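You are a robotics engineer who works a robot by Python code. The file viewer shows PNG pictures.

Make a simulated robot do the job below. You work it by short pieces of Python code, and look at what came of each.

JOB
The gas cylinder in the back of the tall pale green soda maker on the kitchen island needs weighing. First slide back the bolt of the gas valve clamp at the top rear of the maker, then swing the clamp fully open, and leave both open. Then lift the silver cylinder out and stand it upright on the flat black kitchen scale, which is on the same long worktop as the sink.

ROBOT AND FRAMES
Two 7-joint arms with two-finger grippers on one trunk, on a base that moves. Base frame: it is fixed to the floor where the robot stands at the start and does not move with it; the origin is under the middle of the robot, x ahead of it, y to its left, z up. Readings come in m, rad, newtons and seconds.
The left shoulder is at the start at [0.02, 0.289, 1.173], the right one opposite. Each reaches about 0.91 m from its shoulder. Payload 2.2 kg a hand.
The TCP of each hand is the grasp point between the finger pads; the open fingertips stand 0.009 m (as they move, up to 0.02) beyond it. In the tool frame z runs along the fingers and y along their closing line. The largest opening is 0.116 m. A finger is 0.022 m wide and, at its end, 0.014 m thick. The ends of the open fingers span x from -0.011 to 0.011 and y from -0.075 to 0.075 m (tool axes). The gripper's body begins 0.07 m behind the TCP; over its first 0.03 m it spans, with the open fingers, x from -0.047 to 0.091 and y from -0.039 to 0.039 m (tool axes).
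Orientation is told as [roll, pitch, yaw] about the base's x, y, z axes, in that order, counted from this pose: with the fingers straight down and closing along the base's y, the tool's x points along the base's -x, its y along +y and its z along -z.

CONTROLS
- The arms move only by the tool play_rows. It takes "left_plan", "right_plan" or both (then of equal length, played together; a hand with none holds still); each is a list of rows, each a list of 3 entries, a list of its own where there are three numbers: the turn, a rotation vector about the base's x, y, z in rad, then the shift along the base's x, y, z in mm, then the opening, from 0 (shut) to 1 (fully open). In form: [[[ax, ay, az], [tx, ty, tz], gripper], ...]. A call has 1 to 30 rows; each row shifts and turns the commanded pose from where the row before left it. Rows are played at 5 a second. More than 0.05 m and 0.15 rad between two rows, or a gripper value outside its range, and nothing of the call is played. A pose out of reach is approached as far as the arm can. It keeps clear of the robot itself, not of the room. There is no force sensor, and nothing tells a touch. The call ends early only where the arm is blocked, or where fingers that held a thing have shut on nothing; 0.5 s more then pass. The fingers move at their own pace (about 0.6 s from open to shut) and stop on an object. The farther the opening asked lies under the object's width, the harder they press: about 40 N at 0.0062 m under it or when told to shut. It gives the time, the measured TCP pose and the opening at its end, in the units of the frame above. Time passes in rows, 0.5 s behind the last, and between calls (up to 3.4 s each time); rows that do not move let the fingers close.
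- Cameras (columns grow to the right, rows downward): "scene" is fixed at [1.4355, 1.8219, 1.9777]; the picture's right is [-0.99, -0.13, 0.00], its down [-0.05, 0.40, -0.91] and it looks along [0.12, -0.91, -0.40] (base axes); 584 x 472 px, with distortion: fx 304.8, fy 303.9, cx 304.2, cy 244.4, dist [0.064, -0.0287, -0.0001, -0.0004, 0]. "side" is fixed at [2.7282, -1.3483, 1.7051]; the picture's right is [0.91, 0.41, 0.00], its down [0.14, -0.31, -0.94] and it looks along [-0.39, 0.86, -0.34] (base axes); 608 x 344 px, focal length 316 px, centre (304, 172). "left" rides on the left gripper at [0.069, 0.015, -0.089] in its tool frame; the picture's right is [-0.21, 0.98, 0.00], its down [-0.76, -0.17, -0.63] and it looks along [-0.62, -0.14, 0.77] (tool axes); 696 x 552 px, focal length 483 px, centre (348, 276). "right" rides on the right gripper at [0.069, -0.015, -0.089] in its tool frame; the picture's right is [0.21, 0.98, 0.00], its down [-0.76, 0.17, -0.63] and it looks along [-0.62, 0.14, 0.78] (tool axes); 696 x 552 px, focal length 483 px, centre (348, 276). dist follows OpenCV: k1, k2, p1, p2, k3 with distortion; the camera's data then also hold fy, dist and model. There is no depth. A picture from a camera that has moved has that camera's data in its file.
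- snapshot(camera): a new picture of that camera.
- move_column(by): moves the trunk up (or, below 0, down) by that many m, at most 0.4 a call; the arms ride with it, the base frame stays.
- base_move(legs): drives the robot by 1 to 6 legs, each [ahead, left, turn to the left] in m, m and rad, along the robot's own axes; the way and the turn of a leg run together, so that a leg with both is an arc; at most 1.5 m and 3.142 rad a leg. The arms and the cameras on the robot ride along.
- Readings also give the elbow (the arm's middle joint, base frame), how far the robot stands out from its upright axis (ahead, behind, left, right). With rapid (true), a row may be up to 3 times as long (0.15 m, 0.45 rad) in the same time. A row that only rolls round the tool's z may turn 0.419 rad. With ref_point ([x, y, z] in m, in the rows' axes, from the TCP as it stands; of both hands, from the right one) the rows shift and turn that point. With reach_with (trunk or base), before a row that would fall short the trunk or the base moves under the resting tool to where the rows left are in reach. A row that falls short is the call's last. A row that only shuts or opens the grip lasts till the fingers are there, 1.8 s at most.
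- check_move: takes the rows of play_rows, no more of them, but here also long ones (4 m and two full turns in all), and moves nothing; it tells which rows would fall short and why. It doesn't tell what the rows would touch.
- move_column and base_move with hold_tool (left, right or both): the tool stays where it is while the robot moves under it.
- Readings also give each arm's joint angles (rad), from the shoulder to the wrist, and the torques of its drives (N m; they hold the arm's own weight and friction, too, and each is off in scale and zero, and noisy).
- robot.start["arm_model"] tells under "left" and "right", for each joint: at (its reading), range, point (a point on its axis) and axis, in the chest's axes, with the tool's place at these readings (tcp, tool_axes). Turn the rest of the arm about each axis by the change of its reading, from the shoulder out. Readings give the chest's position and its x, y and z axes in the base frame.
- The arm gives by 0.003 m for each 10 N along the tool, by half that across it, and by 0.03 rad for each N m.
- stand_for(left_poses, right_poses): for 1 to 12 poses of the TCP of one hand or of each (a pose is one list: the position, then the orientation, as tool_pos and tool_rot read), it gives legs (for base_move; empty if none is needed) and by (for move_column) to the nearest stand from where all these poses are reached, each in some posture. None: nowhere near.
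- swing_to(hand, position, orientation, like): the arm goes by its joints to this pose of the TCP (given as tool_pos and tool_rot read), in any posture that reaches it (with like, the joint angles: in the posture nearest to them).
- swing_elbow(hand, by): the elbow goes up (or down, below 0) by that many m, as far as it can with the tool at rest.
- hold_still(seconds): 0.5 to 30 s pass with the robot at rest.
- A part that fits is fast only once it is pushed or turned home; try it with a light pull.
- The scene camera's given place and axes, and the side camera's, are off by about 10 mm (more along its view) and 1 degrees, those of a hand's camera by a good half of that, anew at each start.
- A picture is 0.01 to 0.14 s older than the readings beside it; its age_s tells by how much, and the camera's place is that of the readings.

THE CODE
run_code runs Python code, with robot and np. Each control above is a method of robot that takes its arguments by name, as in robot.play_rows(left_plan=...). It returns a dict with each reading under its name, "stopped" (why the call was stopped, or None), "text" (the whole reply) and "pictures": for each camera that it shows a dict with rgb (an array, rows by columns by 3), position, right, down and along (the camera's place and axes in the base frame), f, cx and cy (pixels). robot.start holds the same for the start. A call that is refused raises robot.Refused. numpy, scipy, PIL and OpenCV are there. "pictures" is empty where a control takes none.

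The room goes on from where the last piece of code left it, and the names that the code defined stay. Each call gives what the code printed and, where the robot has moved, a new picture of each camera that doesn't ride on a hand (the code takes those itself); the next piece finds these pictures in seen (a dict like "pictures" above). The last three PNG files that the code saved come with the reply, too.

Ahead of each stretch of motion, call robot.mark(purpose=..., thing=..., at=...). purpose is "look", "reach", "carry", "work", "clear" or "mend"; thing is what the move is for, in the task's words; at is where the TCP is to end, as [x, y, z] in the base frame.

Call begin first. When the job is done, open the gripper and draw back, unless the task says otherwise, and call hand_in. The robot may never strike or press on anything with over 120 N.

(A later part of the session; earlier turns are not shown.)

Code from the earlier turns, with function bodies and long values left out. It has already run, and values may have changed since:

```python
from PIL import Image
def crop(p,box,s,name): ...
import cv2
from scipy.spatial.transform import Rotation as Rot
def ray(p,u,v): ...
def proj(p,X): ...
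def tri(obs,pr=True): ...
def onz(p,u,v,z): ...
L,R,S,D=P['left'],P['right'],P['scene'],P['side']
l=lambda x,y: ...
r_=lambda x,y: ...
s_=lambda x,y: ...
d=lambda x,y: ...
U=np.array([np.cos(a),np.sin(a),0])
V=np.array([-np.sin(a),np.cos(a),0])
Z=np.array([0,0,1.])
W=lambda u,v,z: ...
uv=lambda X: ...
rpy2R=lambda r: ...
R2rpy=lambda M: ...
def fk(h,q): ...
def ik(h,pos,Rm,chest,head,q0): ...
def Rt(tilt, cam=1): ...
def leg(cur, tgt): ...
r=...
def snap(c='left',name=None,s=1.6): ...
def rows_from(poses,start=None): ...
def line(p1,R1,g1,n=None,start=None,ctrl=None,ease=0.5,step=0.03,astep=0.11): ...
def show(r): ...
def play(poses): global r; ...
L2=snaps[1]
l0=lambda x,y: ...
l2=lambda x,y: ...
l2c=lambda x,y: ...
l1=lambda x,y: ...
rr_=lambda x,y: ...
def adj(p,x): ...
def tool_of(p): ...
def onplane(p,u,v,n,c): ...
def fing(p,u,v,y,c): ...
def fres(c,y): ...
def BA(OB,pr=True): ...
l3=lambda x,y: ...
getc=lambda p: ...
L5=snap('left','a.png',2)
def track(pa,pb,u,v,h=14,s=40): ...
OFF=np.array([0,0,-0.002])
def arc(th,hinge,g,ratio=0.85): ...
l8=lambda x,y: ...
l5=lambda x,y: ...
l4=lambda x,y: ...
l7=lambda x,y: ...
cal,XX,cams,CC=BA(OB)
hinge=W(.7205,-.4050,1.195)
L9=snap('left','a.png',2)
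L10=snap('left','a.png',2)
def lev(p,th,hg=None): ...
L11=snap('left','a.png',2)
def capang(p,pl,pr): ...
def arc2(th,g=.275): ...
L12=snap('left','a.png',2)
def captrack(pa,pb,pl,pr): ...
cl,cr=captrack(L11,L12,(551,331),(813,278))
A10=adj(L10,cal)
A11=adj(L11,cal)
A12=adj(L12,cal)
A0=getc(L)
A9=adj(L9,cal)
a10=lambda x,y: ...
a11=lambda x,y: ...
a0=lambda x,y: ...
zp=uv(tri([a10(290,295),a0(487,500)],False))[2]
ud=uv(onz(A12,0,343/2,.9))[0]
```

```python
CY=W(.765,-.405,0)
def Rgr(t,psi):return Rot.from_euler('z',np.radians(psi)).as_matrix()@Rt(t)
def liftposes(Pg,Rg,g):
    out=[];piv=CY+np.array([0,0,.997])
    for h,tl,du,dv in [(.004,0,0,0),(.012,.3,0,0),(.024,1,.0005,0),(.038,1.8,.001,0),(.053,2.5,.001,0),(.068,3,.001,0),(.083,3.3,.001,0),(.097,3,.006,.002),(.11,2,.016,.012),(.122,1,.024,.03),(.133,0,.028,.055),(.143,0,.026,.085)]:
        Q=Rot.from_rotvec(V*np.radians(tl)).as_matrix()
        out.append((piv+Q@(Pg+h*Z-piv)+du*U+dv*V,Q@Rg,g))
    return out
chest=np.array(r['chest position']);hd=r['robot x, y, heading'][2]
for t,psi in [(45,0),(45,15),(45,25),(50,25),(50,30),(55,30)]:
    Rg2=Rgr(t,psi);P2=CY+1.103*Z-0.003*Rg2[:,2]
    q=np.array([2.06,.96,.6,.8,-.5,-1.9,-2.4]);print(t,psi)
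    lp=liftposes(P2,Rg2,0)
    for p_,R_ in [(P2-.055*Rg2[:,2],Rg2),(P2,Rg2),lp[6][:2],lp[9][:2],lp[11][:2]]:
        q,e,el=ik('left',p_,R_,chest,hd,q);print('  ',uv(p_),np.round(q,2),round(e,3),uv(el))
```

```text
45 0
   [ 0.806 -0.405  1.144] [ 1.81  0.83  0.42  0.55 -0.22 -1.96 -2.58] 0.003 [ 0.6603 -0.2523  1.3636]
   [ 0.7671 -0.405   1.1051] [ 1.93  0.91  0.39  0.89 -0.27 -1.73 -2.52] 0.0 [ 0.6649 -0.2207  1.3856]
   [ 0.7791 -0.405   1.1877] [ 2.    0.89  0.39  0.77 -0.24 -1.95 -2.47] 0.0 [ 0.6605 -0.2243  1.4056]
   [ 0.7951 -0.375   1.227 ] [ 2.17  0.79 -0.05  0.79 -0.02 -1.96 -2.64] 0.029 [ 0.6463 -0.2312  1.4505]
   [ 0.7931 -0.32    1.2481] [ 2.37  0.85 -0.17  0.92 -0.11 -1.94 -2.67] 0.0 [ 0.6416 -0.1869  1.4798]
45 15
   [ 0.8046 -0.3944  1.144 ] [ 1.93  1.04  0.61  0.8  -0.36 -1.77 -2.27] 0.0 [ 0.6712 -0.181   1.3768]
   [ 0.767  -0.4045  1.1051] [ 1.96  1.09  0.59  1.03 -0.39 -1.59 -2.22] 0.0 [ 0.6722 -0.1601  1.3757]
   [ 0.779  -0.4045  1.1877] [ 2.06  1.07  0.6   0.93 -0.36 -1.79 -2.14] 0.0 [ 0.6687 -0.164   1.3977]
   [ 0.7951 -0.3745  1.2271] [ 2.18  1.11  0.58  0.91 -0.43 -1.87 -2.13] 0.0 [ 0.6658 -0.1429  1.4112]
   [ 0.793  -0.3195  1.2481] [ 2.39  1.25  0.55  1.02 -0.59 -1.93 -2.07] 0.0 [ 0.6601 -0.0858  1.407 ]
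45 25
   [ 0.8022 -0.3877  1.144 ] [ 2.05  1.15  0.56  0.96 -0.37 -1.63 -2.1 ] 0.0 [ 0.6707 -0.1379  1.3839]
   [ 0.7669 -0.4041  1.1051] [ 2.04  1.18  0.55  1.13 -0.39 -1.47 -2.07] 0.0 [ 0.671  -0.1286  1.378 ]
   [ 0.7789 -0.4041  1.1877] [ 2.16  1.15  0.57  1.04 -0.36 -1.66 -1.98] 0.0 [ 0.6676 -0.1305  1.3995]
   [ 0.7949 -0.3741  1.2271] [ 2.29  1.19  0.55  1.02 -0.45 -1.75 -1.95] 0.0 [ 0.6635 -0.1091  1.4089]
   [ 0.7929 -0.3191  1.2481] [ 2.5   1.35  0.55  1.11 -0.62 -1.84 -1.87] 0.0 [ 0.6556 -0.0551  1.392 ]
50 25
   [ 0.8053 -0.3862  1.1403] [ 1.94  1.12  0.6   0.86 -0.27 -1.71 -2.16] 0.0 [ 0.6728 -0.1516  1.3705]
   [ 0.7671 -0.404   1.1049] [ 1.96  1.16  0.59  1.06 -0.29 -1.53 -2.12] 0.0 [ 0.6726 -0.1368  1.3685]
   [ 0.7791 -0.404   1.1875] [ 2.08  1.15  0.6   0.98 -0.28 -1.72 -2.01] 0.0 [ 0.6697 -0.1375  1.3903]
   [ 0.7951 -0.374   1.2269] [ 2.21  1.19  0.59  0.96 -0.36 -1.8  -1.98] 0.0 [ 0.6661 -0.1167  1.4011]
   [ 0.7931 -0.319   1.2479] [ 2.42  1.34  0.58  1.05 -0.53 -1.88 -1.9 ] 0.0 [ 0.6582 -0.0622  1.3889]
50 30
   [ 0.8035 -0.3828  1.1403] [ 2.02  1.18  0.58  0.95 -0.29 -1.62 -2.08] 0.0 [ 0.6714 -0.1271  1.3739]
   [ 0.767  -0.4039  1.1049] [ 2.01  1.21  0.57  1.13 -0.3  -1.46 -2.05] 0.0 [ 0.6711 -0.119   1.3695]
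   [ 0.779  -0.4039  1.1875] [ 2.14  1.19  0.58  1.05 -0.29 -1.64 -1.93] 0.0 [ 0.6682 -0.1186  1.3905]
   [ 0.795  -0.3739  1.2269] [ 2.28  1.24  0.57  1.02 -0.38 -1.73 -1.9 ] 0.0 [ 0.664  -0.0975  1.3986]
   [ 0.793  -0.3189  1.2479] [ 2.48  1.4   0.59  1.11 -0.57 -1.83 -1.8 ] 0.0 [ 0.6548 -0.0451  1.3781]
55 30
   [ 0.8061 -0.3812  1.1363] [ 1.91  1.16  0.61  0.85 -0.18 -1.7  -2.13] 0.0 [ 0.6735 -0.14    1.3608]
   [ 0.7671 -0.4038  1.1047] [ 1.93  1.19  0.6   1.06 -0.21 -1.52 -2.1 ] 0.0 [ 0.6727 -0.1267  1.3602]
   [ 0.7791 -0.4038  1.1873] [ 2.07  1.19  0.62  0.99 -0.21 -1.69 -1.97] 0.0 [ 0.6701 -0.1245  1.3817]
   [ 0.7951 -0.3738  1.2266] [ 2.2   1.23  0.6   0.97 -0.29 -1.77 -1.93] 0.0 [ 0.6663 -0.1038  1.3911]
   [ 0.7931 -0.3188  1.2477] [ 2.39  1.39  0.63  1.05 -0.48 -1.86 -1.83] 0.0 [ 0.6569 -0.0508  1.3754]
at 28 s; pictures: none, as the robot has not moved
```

```python
Rg2=Rgr(50,20);P2=CY+1.103*Z-0.002*Rg2[:,2]+OFF;Ppre2=P2-0.05*Rg2[:,2]
pa,Ra,_=arc2(85.5)
rel=[(pa,Ra,0.55),(pa,Ra,0.55)]
def bez(Ps,R0_,R1,g0_,g1,n,ease=.5,rf=lambda t:t):
    rv=Rot.from_matrix(R1@R0_.T).as_rotvec();out=[]
    for i in range(1,n+1):
        t=i/n;t=(1-ease)*t+ease*(3*t*t-2*t**3);Q=[np.array(x) for x in Ps]
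        while len(Q)>1:Q=[(1-t)*a_+t*b_ for a_,b_ in zip(Q,Q[1:])]
        out.append((Q[0],Rot.from_rotvec(rv*rf(t)).as_matrix()@R0_,g0_+(g1-g0_)*t))
    return out
mv=bez([pa,W(.79,-.405,1.32),W(.86,-.385,1.21),Ppre2],Ra,Rg2,.55,.74,15)
def gpts(g):
    w=.1143*g/2;o=[]
    for sy in (-1,1):
        for zz,xx,y0_,y1_ in [(.02,.011,w,w+.014),(0,.011,w,w+.016),(-.022,.013,.6*w+.013,.6*w+.035),(-.045,.013,.02,.3*w+.04)]:
            for x in (-xx,0,xx):
                for y in (y0_,(y0_+y1_)/2,y1_):o.append([x,sy*y,zz])
    for zz in (-.07,-.085,-.1,-.13):
        for x in np.linspace(-.047,.091,8):
            for y in np.linspace(-.039,.039,5):o.append([x,y,zz])
    return np.array(o)
boxes={'col':[(.6,.717),(-.443,-.367),(.9,1.243)],'cap':[(.72,.753),(-.425,-.385),(1.218,1.257)],'tab':[(.72,.738),(-.423,-.387),(1.25,1.278)],'knob':[(.717,.74),(-.468,-.425),(1.19,1.233)],'neck':[(.754,.776),(-.416,-.394),(1.12,1.186)],'div':[(.894,.97),(-2,.3),(.9,1.043)],'b1':[(.67,.85),(-.59,-.515),(.9,1.13)]}
def clear(poses,boxes):
    res={}
    for k,b in boxes.items():
        b=np.array(b);m=[]
        for p_,R_,g_ in poses:
            X=uv(gpts(g_)@R_.T+p_-OFF);m.append(np.linalg.norm(np.maximum(0,np.maximum(b[:,0]-X,X-b[:,1])),axis=1).min())
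        res[k]=(round(min(m)*1000),int(np.argmin(m)))
    return res
allp=rel+mv+[(P2+.025*-Rg2[:,2],Rg2,.74),(P2,Rg2,.72)]
print(clear(allp,boxes));lp=liftposes(P2,Rg2,.5);print(clear(lp,boxes))
print(robot.check_move(left_plan=rows_from(allp+lp[1::2]))['text'])
for p_,R_,g_ in mv:print(uv(p_))
```

```text
{'col': (12, 18), 'cap': (11, 0), 'tab': (13, 0), 'knob': (22, 0), 'neck': (12, 18), 'div': (38, 18), 'b1': (51, 18)}
{'col': (14, 0), 'cap': (15, 8), 'tab': (47, 8), 'knob': (28, 6), 'neck': (11, 6), 'div': (42, 0), 'b1': (63, 0)}
every row is in reach
[ 0.7263 -0.4049  1.2804]
[ 0.7373 -0.4045  1.2842]
[ 0.7501 -0.4038  1.2859]
[ 0.764  -0.4026  1.2846]
[ 0.7781 -0.4009  1.2794]
[ 0.7916 -0.399   1.2703]
[ 0.8036 -0.3969  1.2576]
[ 0.8133 -0.3948  1.2419]
[ 0.8199 -0.3929  1.2242]
[ 0.8233 -0.3914  1.2058]
[ 0.8233 -0.3905  1.1875]
[ 0.8203 -0.3901  1.1706]
[ 0.8151 -0.3903  1.1558]
[ 0.8087 -0.3907  1.1436]
[ 0.8024 -0.3914  1.1344]
at 28 s; pictures: scene, side
```

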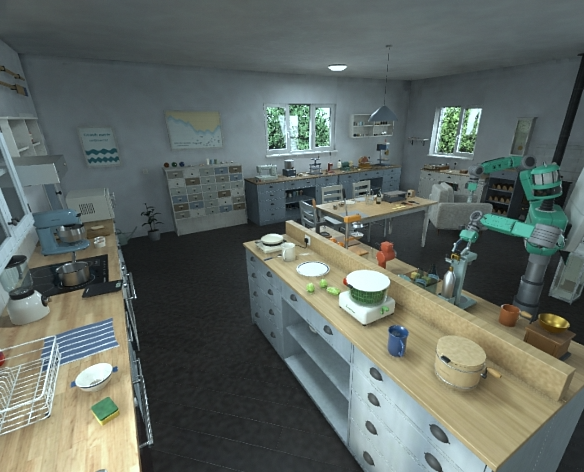

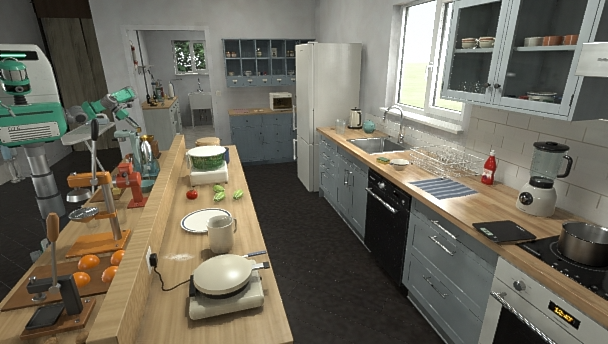

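```python
robot.mark(purpose='clear',thing='gas valve clamp',at=list(mv[6][0]))
play(rel+mv[:7]);L13=snap('left','a.png',2);print(lev(L13,83))
```

```text
t 31.3 stopped None tcp uv [ 0.8015 -0.3957  1.2591] err mm [-2.1022  1.192   1.544 ] rot err [0.0012 0.0016 0.0041] w 0.0727
  q [2.576, 1.213, 0.621, 1.433, -1.192, -1.587, -1.833] tau [12.55, -17.37, 9.82, -1.9, 0.15, 0.13, 0.12] elbow [ 0.6416 -0.0843  1.4393] chest z 1.33
{'tabL': array([686., 935.]), 'tabR': array([892., 917.]), 'tabR2': array([859., 804.]), 'levL': array([697., 813.]), 'levR': array([841., 796.]), 'rootL': array([681., 620.]), 'rootR': array([791., 610.])}
at 31 s; pictures: scene, side, a.png
```

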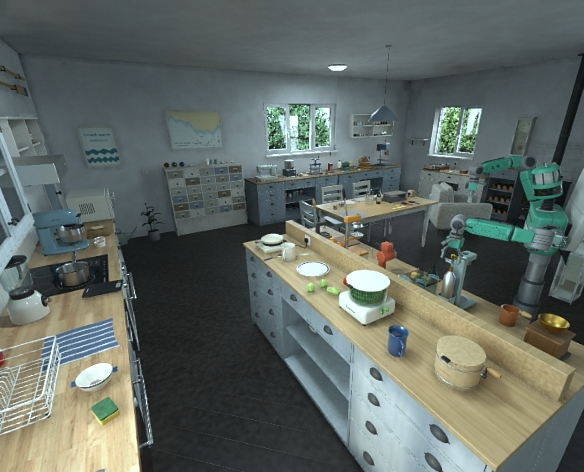

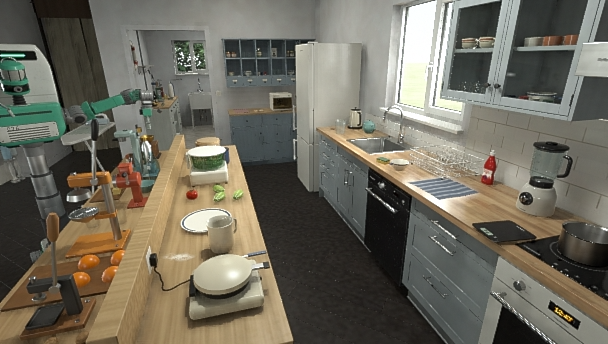

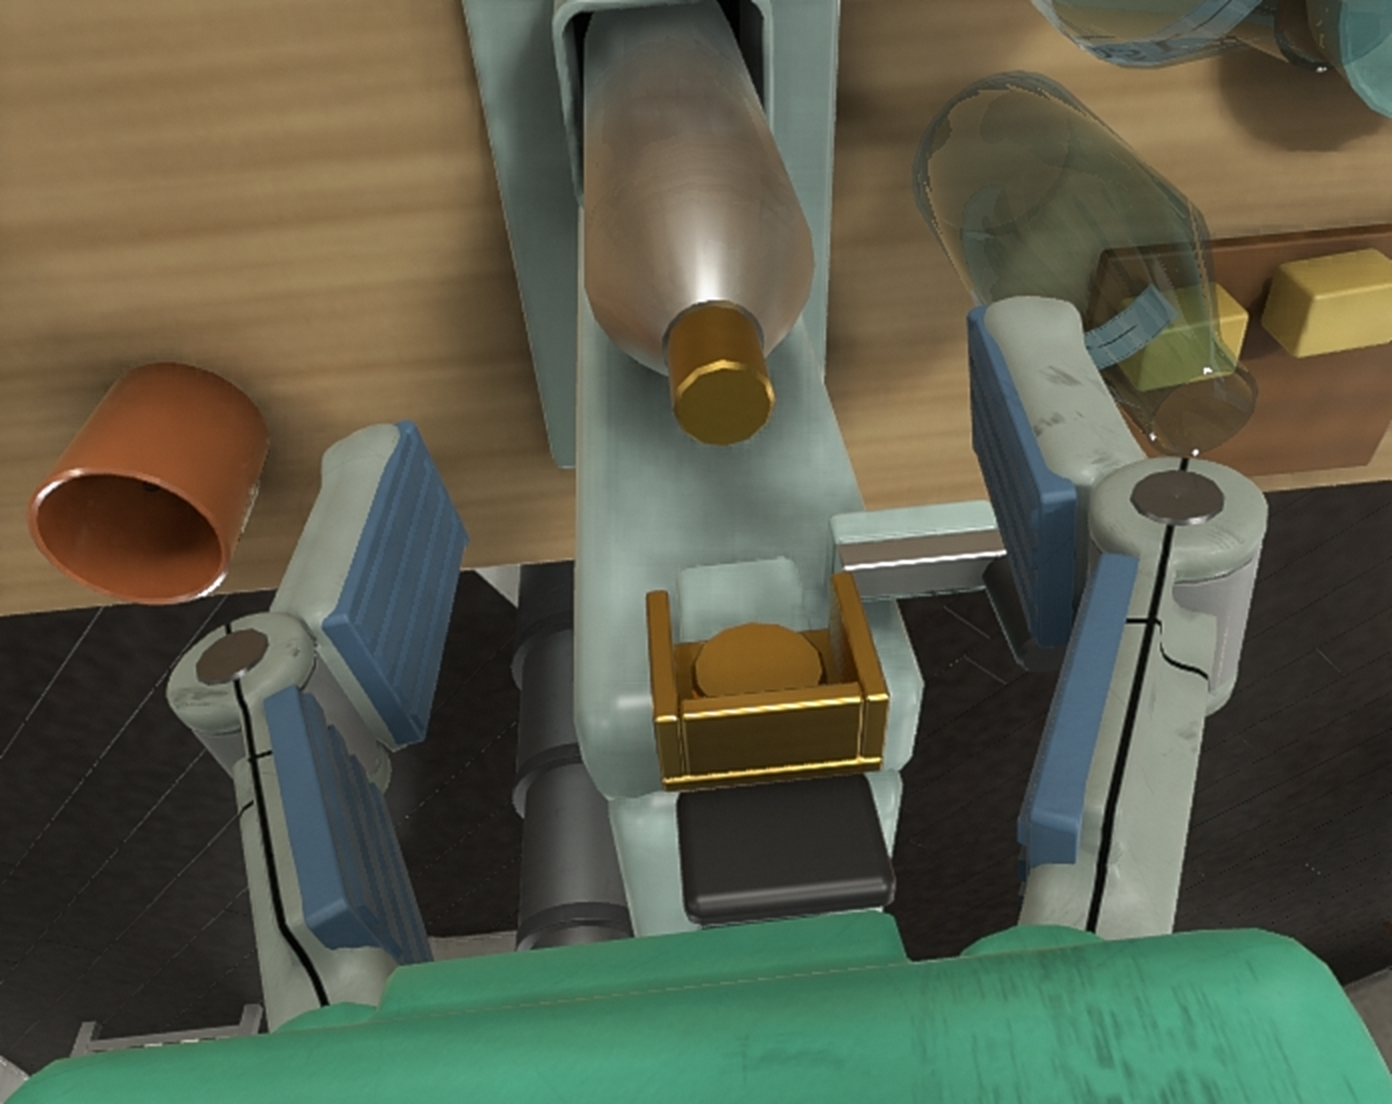

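```python
print(capang(L13,(655,718),(888,697)));A13=adj(L13,cal)
print('neck',uv(tri([a10(556,826),a11(452,342),(A13,722/2,404/2)])))
print('cap low',uv(onplane(A13,853/2,573/2,V,-.4245)),uv(onz(A13,853/2,573/2,1.22)),uv(onz(A13,647/2,592/2,1.22)),uv(tri([(A13,888/2,697/2),(A11,813/2,278/2)])))
robot.mark(purpose='reach',thing='silver gas cylinder',at=list(P2))
play(mv[7:]);L14=snap('left','a.png',2)
def drawcyl(p,name,ax=CY,z0=.925,Q=np.eye(3),s=2):
    q=adj(p,cal);im=cv2.resize(p['rgb'],None,fx=s,fy=s,interpolation=cv2.INTER_CUBIC)
    for z,rad in [(0,.03),(.07,.03),(.135,.03),(.198,.03),(.231,.012),(.26,.011)]:
        for t in np.linspace(0,2*np.pi,48):
            x=proj(q,ax+z0*Z+Q@np.array([rad*np.cos(t),rad*np.sin(t),z]))*s
            if np.abs(x).max()<5000:cv2.circle(im,(int(x[0]),int(x[1])),1,(255,0,0),-1)
    Image.fromarray(im).save(name)
drawcyl(L14,'a.png')
```

```text
(np.float64(8.47554768126811), np.float64(81.75))
[0.8492 0.1728 1.1826] [array([-0.5, -2.1]), array([0.1, 1.3]), array([0.4, 0.9])]
neck [ 0.7658 -0.4055  1.1826]
[0.8525 0.1504 1.2529] [array([ 0.1, -0.1]), array([-0.2,  0.1])]
cap low [ 0.7563 -0.4245  1.2257] [ 0.7506 -0.426   1.22  ] [ 0.751  -0.3866  1.22  ] [ 0.7542 -0.4249  1.2529]
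t 34.1 stopped None tcp uv [ 0.803  -0.3902  1.1365] err mm [0.6062 1.186  2.075 ] rot err [-0.0007  0.0075  0.0006] w 0.0858
  q [1.848, 1.105, 0.744, 0.785, -0.349, -1.798, -2.201] tau [15.26, -5.85, 6.8, -3.5, 0.68, -0.56, 0.24] elbow [ 0.6626 -0.1676  1.3573] chest z 1.3299
at 34 s; pictures: scene, side, a.png
```

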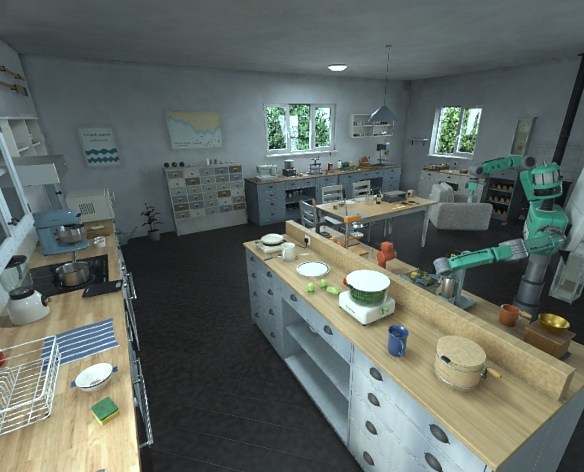

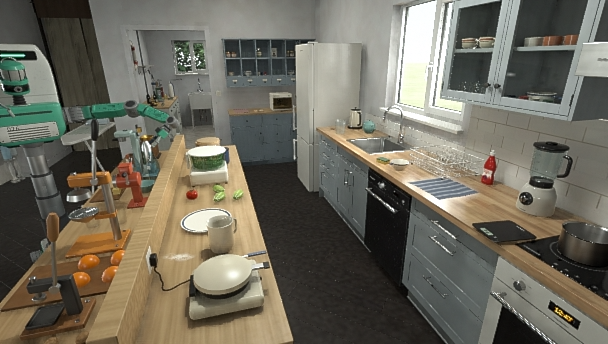

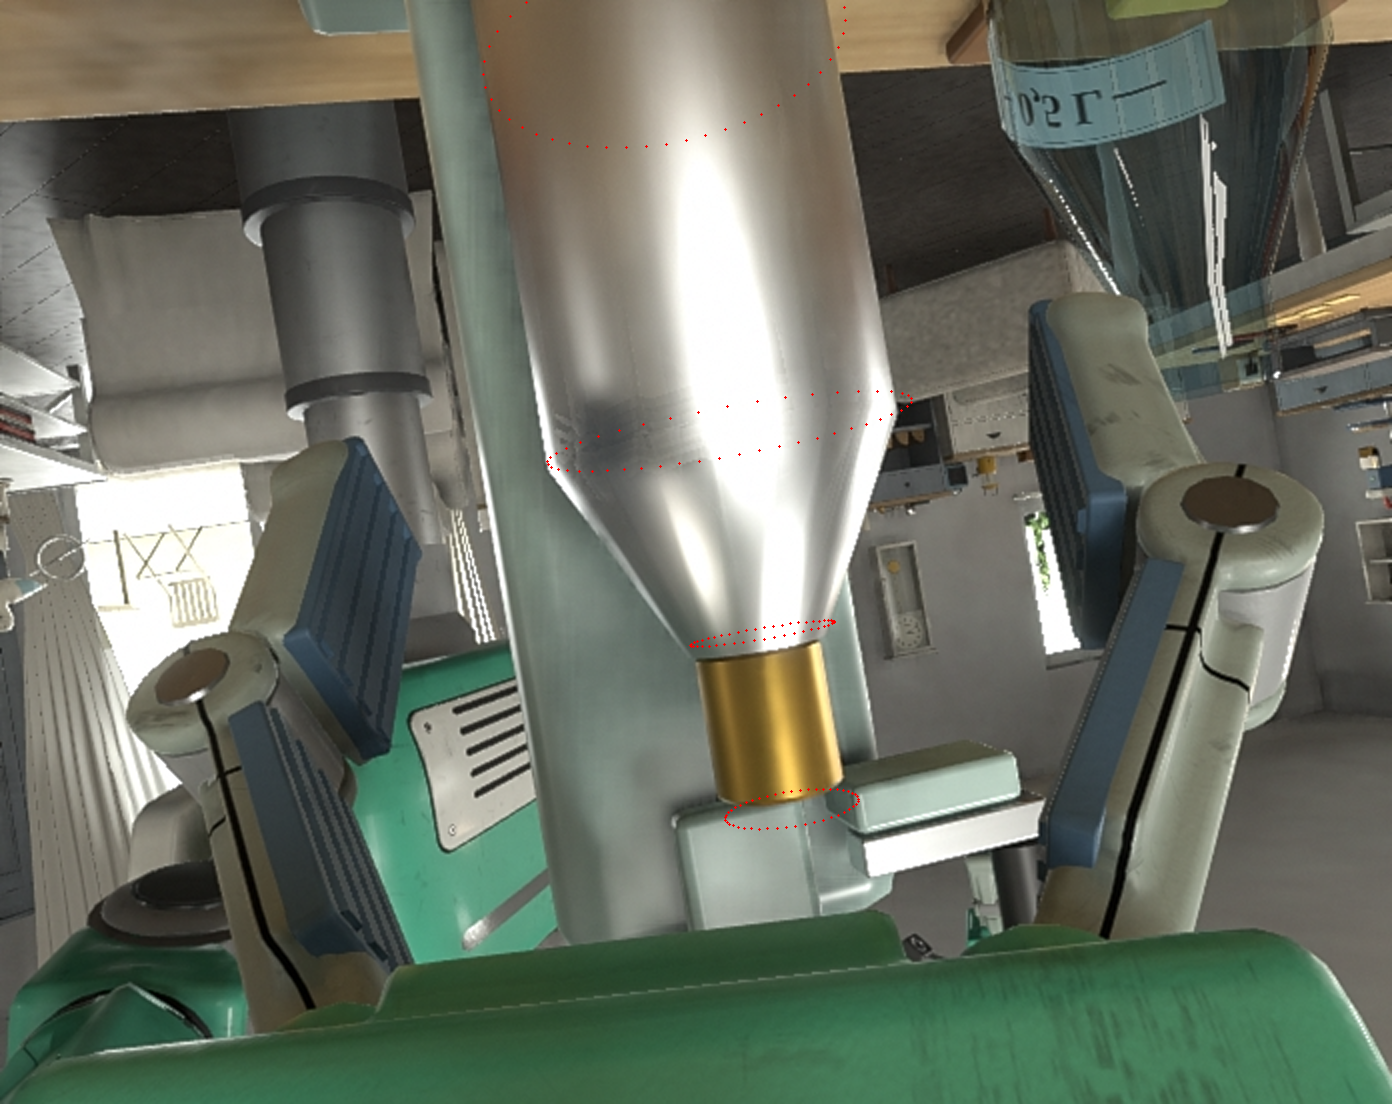

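```python
P2=P2+0.0005*V
play(line(P2,Rg2,0.68,n=4)+[(P2,Rg2,0.0)]);L15=snap('left');drawcyl(L15,'a.png')
rg=dict(r)
```

```text
t 37.3 stopped None tcp uv [ 0.7657 -0.4046  1.1044] err mm [-0.713  -0.6008  2.1144] rot err [ 0.0036  0.007  -0.002 ] w 0.0568
  q [1.855, 1.171, 0.771, 1.009, -0.398, -1.635, -2.136] tau [16.11, -6.13, 8.68, -3.23, 0.73, -0.42, 0.11] elbow [ 0.6654 -0.1445  1.3572] chest z 1.3311
at 37 s; pictures: scene, side, a.png
```

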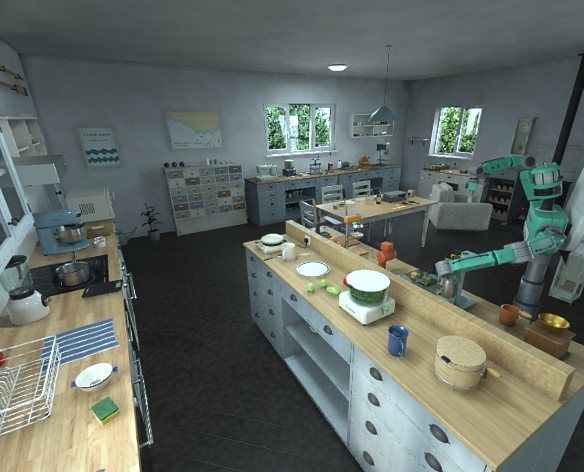

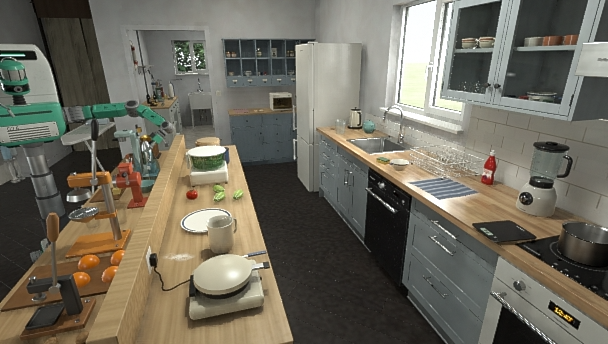

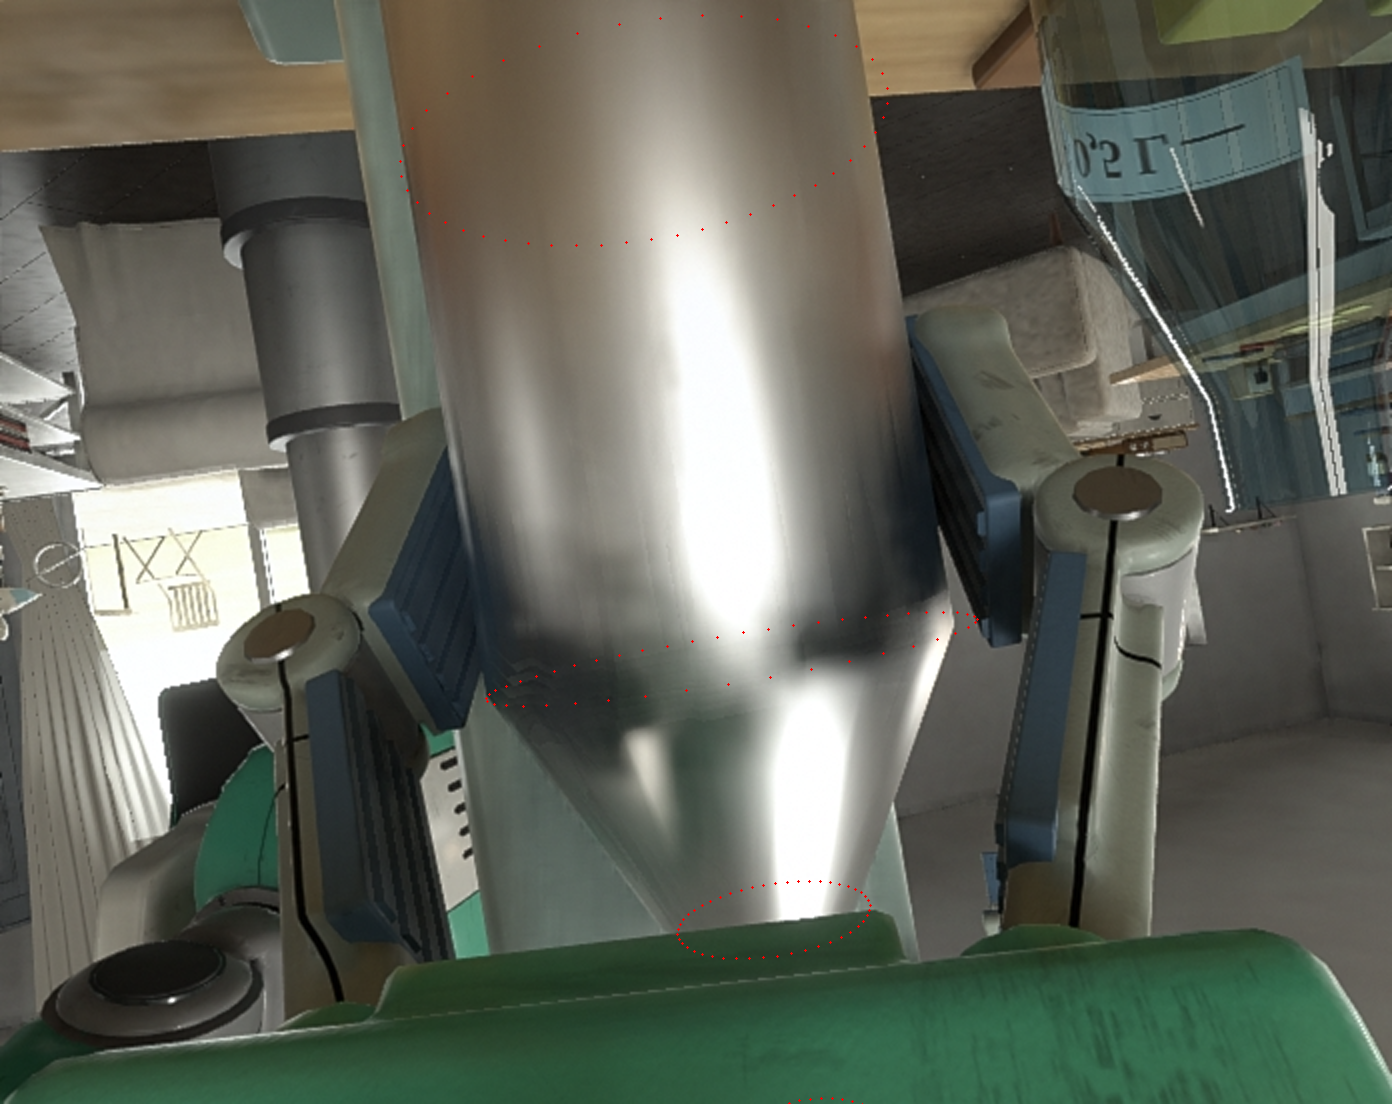

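```python
def liftposes(Pg,Rg,g):
    out=[];piv=CY+np.array([0,0,.997])
    for h,tl,du,dv in [(.004,0,0,0),(.012,.3,0,0),(.024,1,.0005,0),(.038,1.8,.001,0),(.053,2.6,.001,0),(.068,3.4,.0015,0),(.083,4.4,.002,0),(.096,4.6,.007,.001),(.108,3.4,.019,.008),(.12,1.8,.029,.024),(.131,.5,.034,.046),(.139,0,.033,.068),(.143,0,.031,.082)]:
        Q=Rot.from_rotvec(V*np.radians(tl)).as_matrix()
        out.append((piv+Q@(Pg+h*Z-piv)+du*U+dv*V,Q@Rg,g))
    return out
lp=liftposes(P2,Rg2,0.0)
c=robot.check_move(left_plan=rows_from(lp))['text'];print(c)
if c.startswith('every row'):
    robot.mark(purpose='carry',thing='silver gas cylinder',at=list(lp[-1][0]))
    play(lp);L16=snap('left','a.png',1.6)
    D2=snap('side');crop(D2,(0,40,200,260),5.5,'b.png');S2=snap('scene');crop(S2,(410,210,584,380),6,'c.png')
```

```text
every row is in reach
t 40.6 stopped None tcp uv [ 0.7988 -0.3234  1.2463] err mm [ 1.3229 -1.4201  1.0144] rot err [0.0029 0.0014 0.    ] w 0.0568
  q [2.269, 1.3, 0.735, 0.965, -0.565, -1.97, -1.981] tau [14.65, -17.12, 11.68, -1.04, 1.88, -0.97, 0.16] elbow [ 0.6511 -0.0847  1.3883] chest z 1.3302
at 41 s; pictures: scene, side, a.png, b.png, c.png
```

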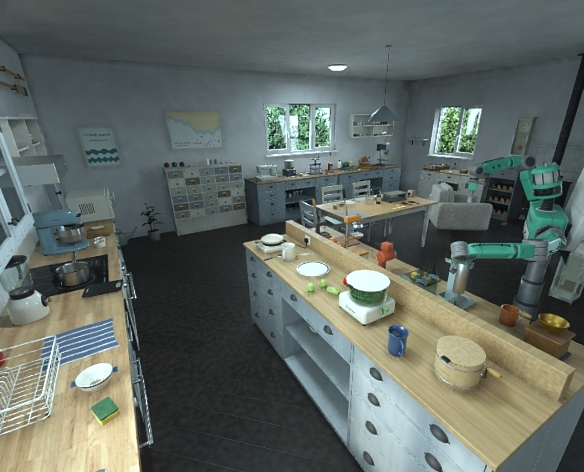

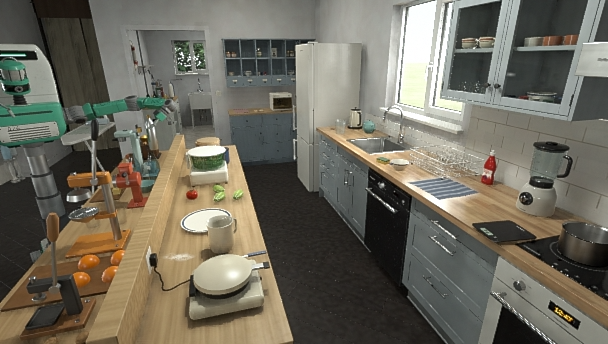

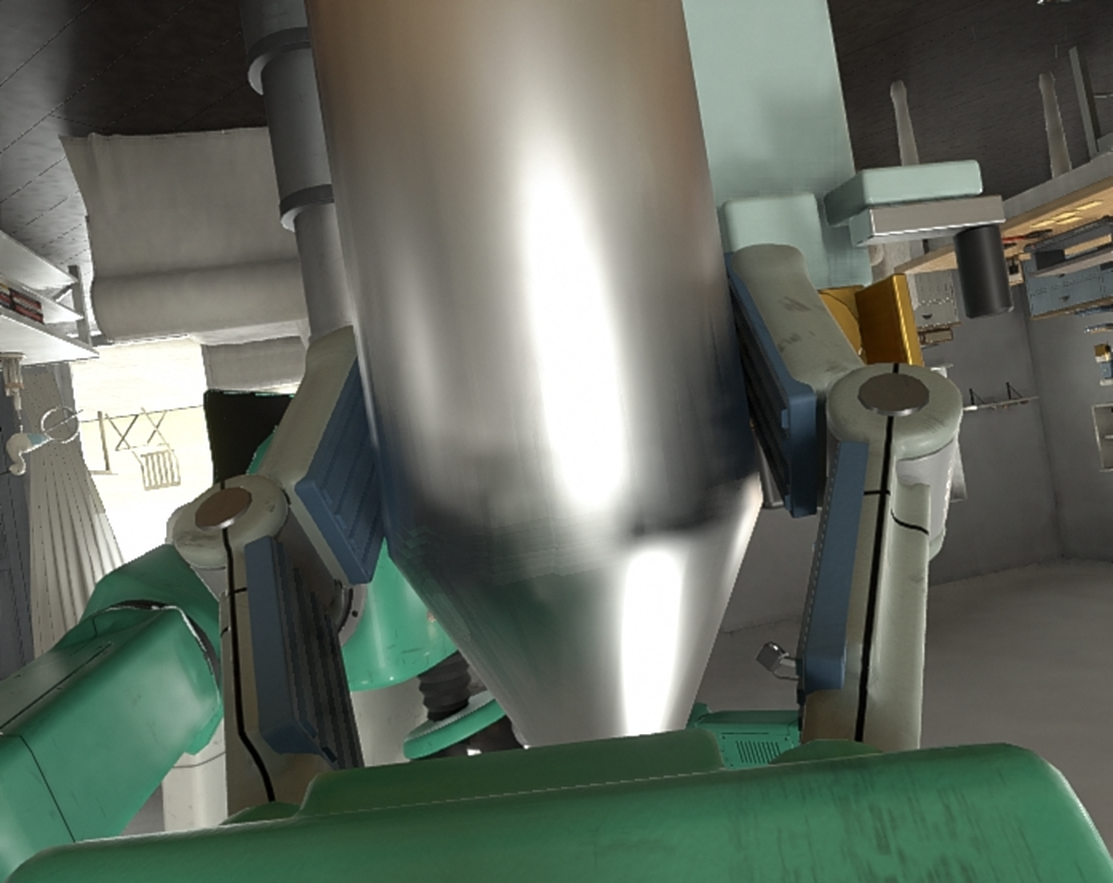

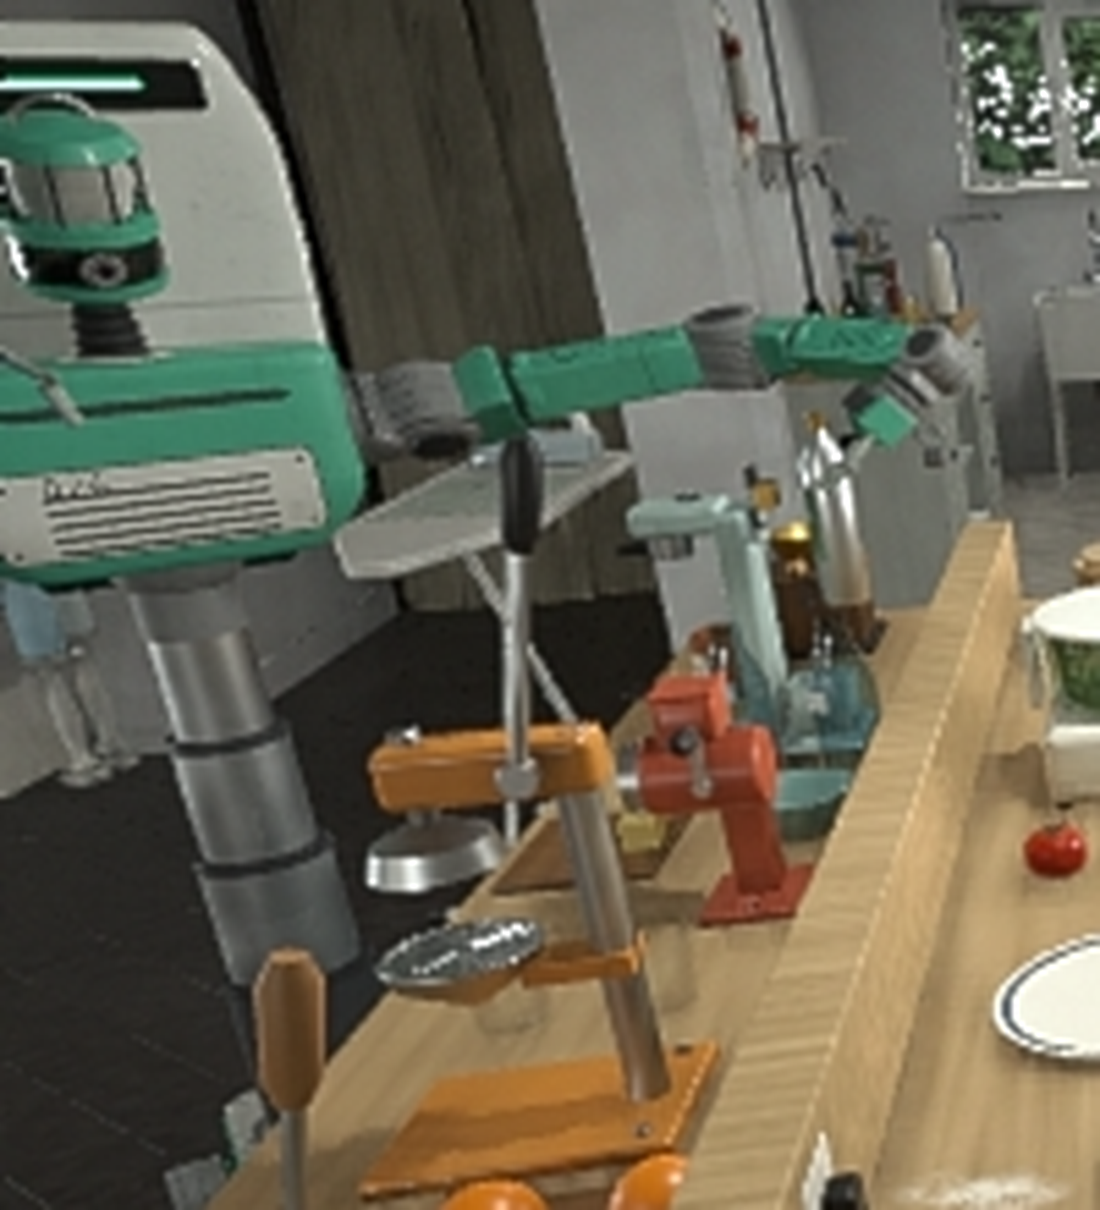

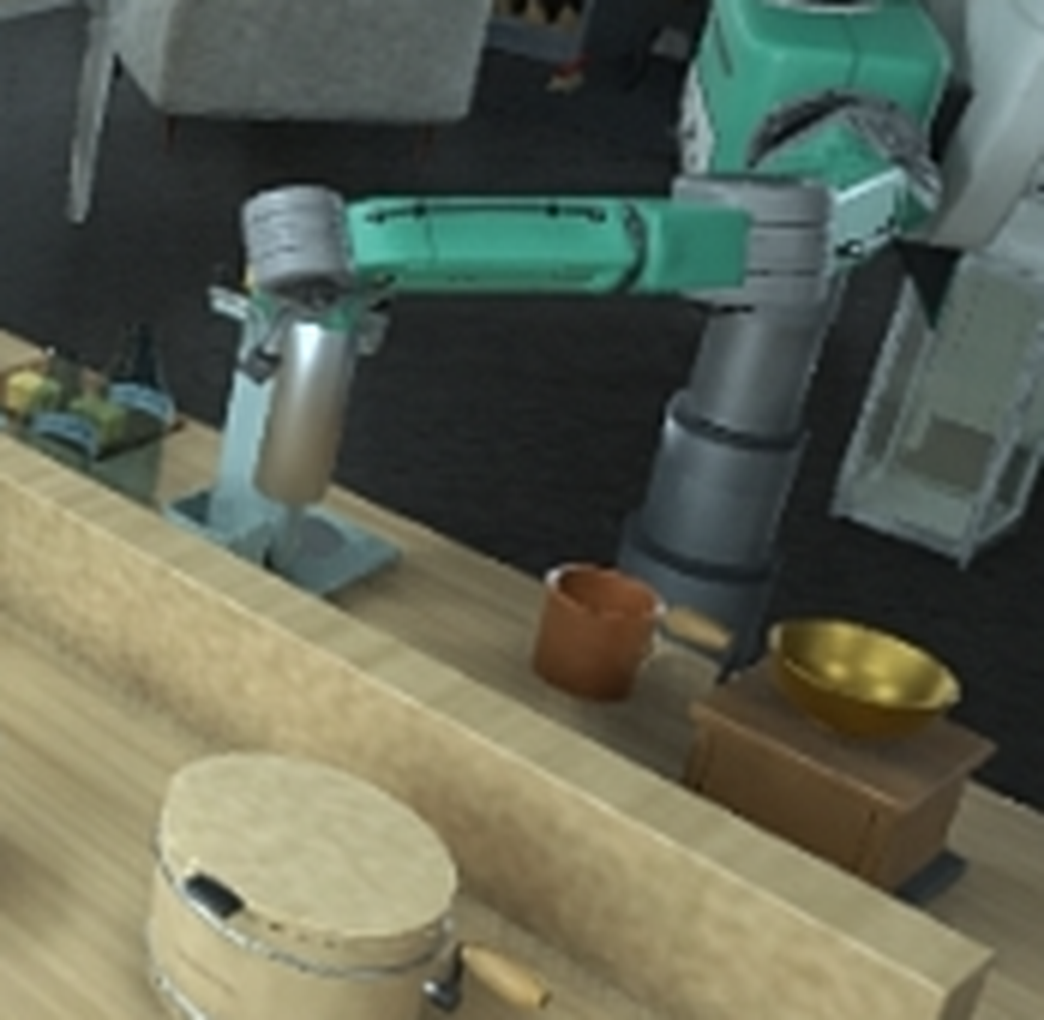

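```python
def avg(c,n=6):
    ps=[snap(c) for _ in range(n)];p=dict(ps[0]);p['rgb']=np.mean([q['rgb'] for q in ps],axis=0).round().astype(np.uint8);return p
S3=avg('scene');D3=avg('side')
crop(S3,(10,240,170,440),6,'a.png');crop(D3,(360,140,580,280),6.5,'b.png');crop(S3,(230,210,400,330),8,'c.png')
print('foot',uv(onz(getc(L2),47/2,657/2,0.01)),uv(onz(A10,24/2,928/2,0.01)))
for z in (.8,.85,.9,.95):print(z,[uv(onz(D,x/5.5,40+y/5.5,z))[:2] for x,y in [(335,538),(350,562),(400,560),(490,527),(632,453)]])
```

```text
foot [-0.4577  1.3259  0.01  ] [-0.4519  1.3256  0.01  ]
0.8 [array([-0.6184,  1.6172]), array([-0.4948,  1.3634]), array([-0.4006,  1.3554]), array([-0.3258,  1.6475]), array([-0.265 ,  2.5453])]
0.85 [array([-0.515 ,  1.3747]), array([-0.3983,  1.1349]), array([-0.3093,  1.1273]), array([-0.2386,  1.4033]), array([-0.1811,  2.2514])]
0.9 [array([-0.4117,  1.1321]), array([-0.3018,  0.9063]), array([-0.218 ,  0.8992]), array([-0.1514,  1.1591]), array([-0.0973,  1.9576])]
0.95 [array([-0.3084,  0.8896]), array([-0.2053,  0.6778]), array([-0.1267,  0.6711]), array([-0.0642,  0.9148]), array([-0.0135,  1.6638])]
at 41 s; pictures: a.png, b.png, c.png
```

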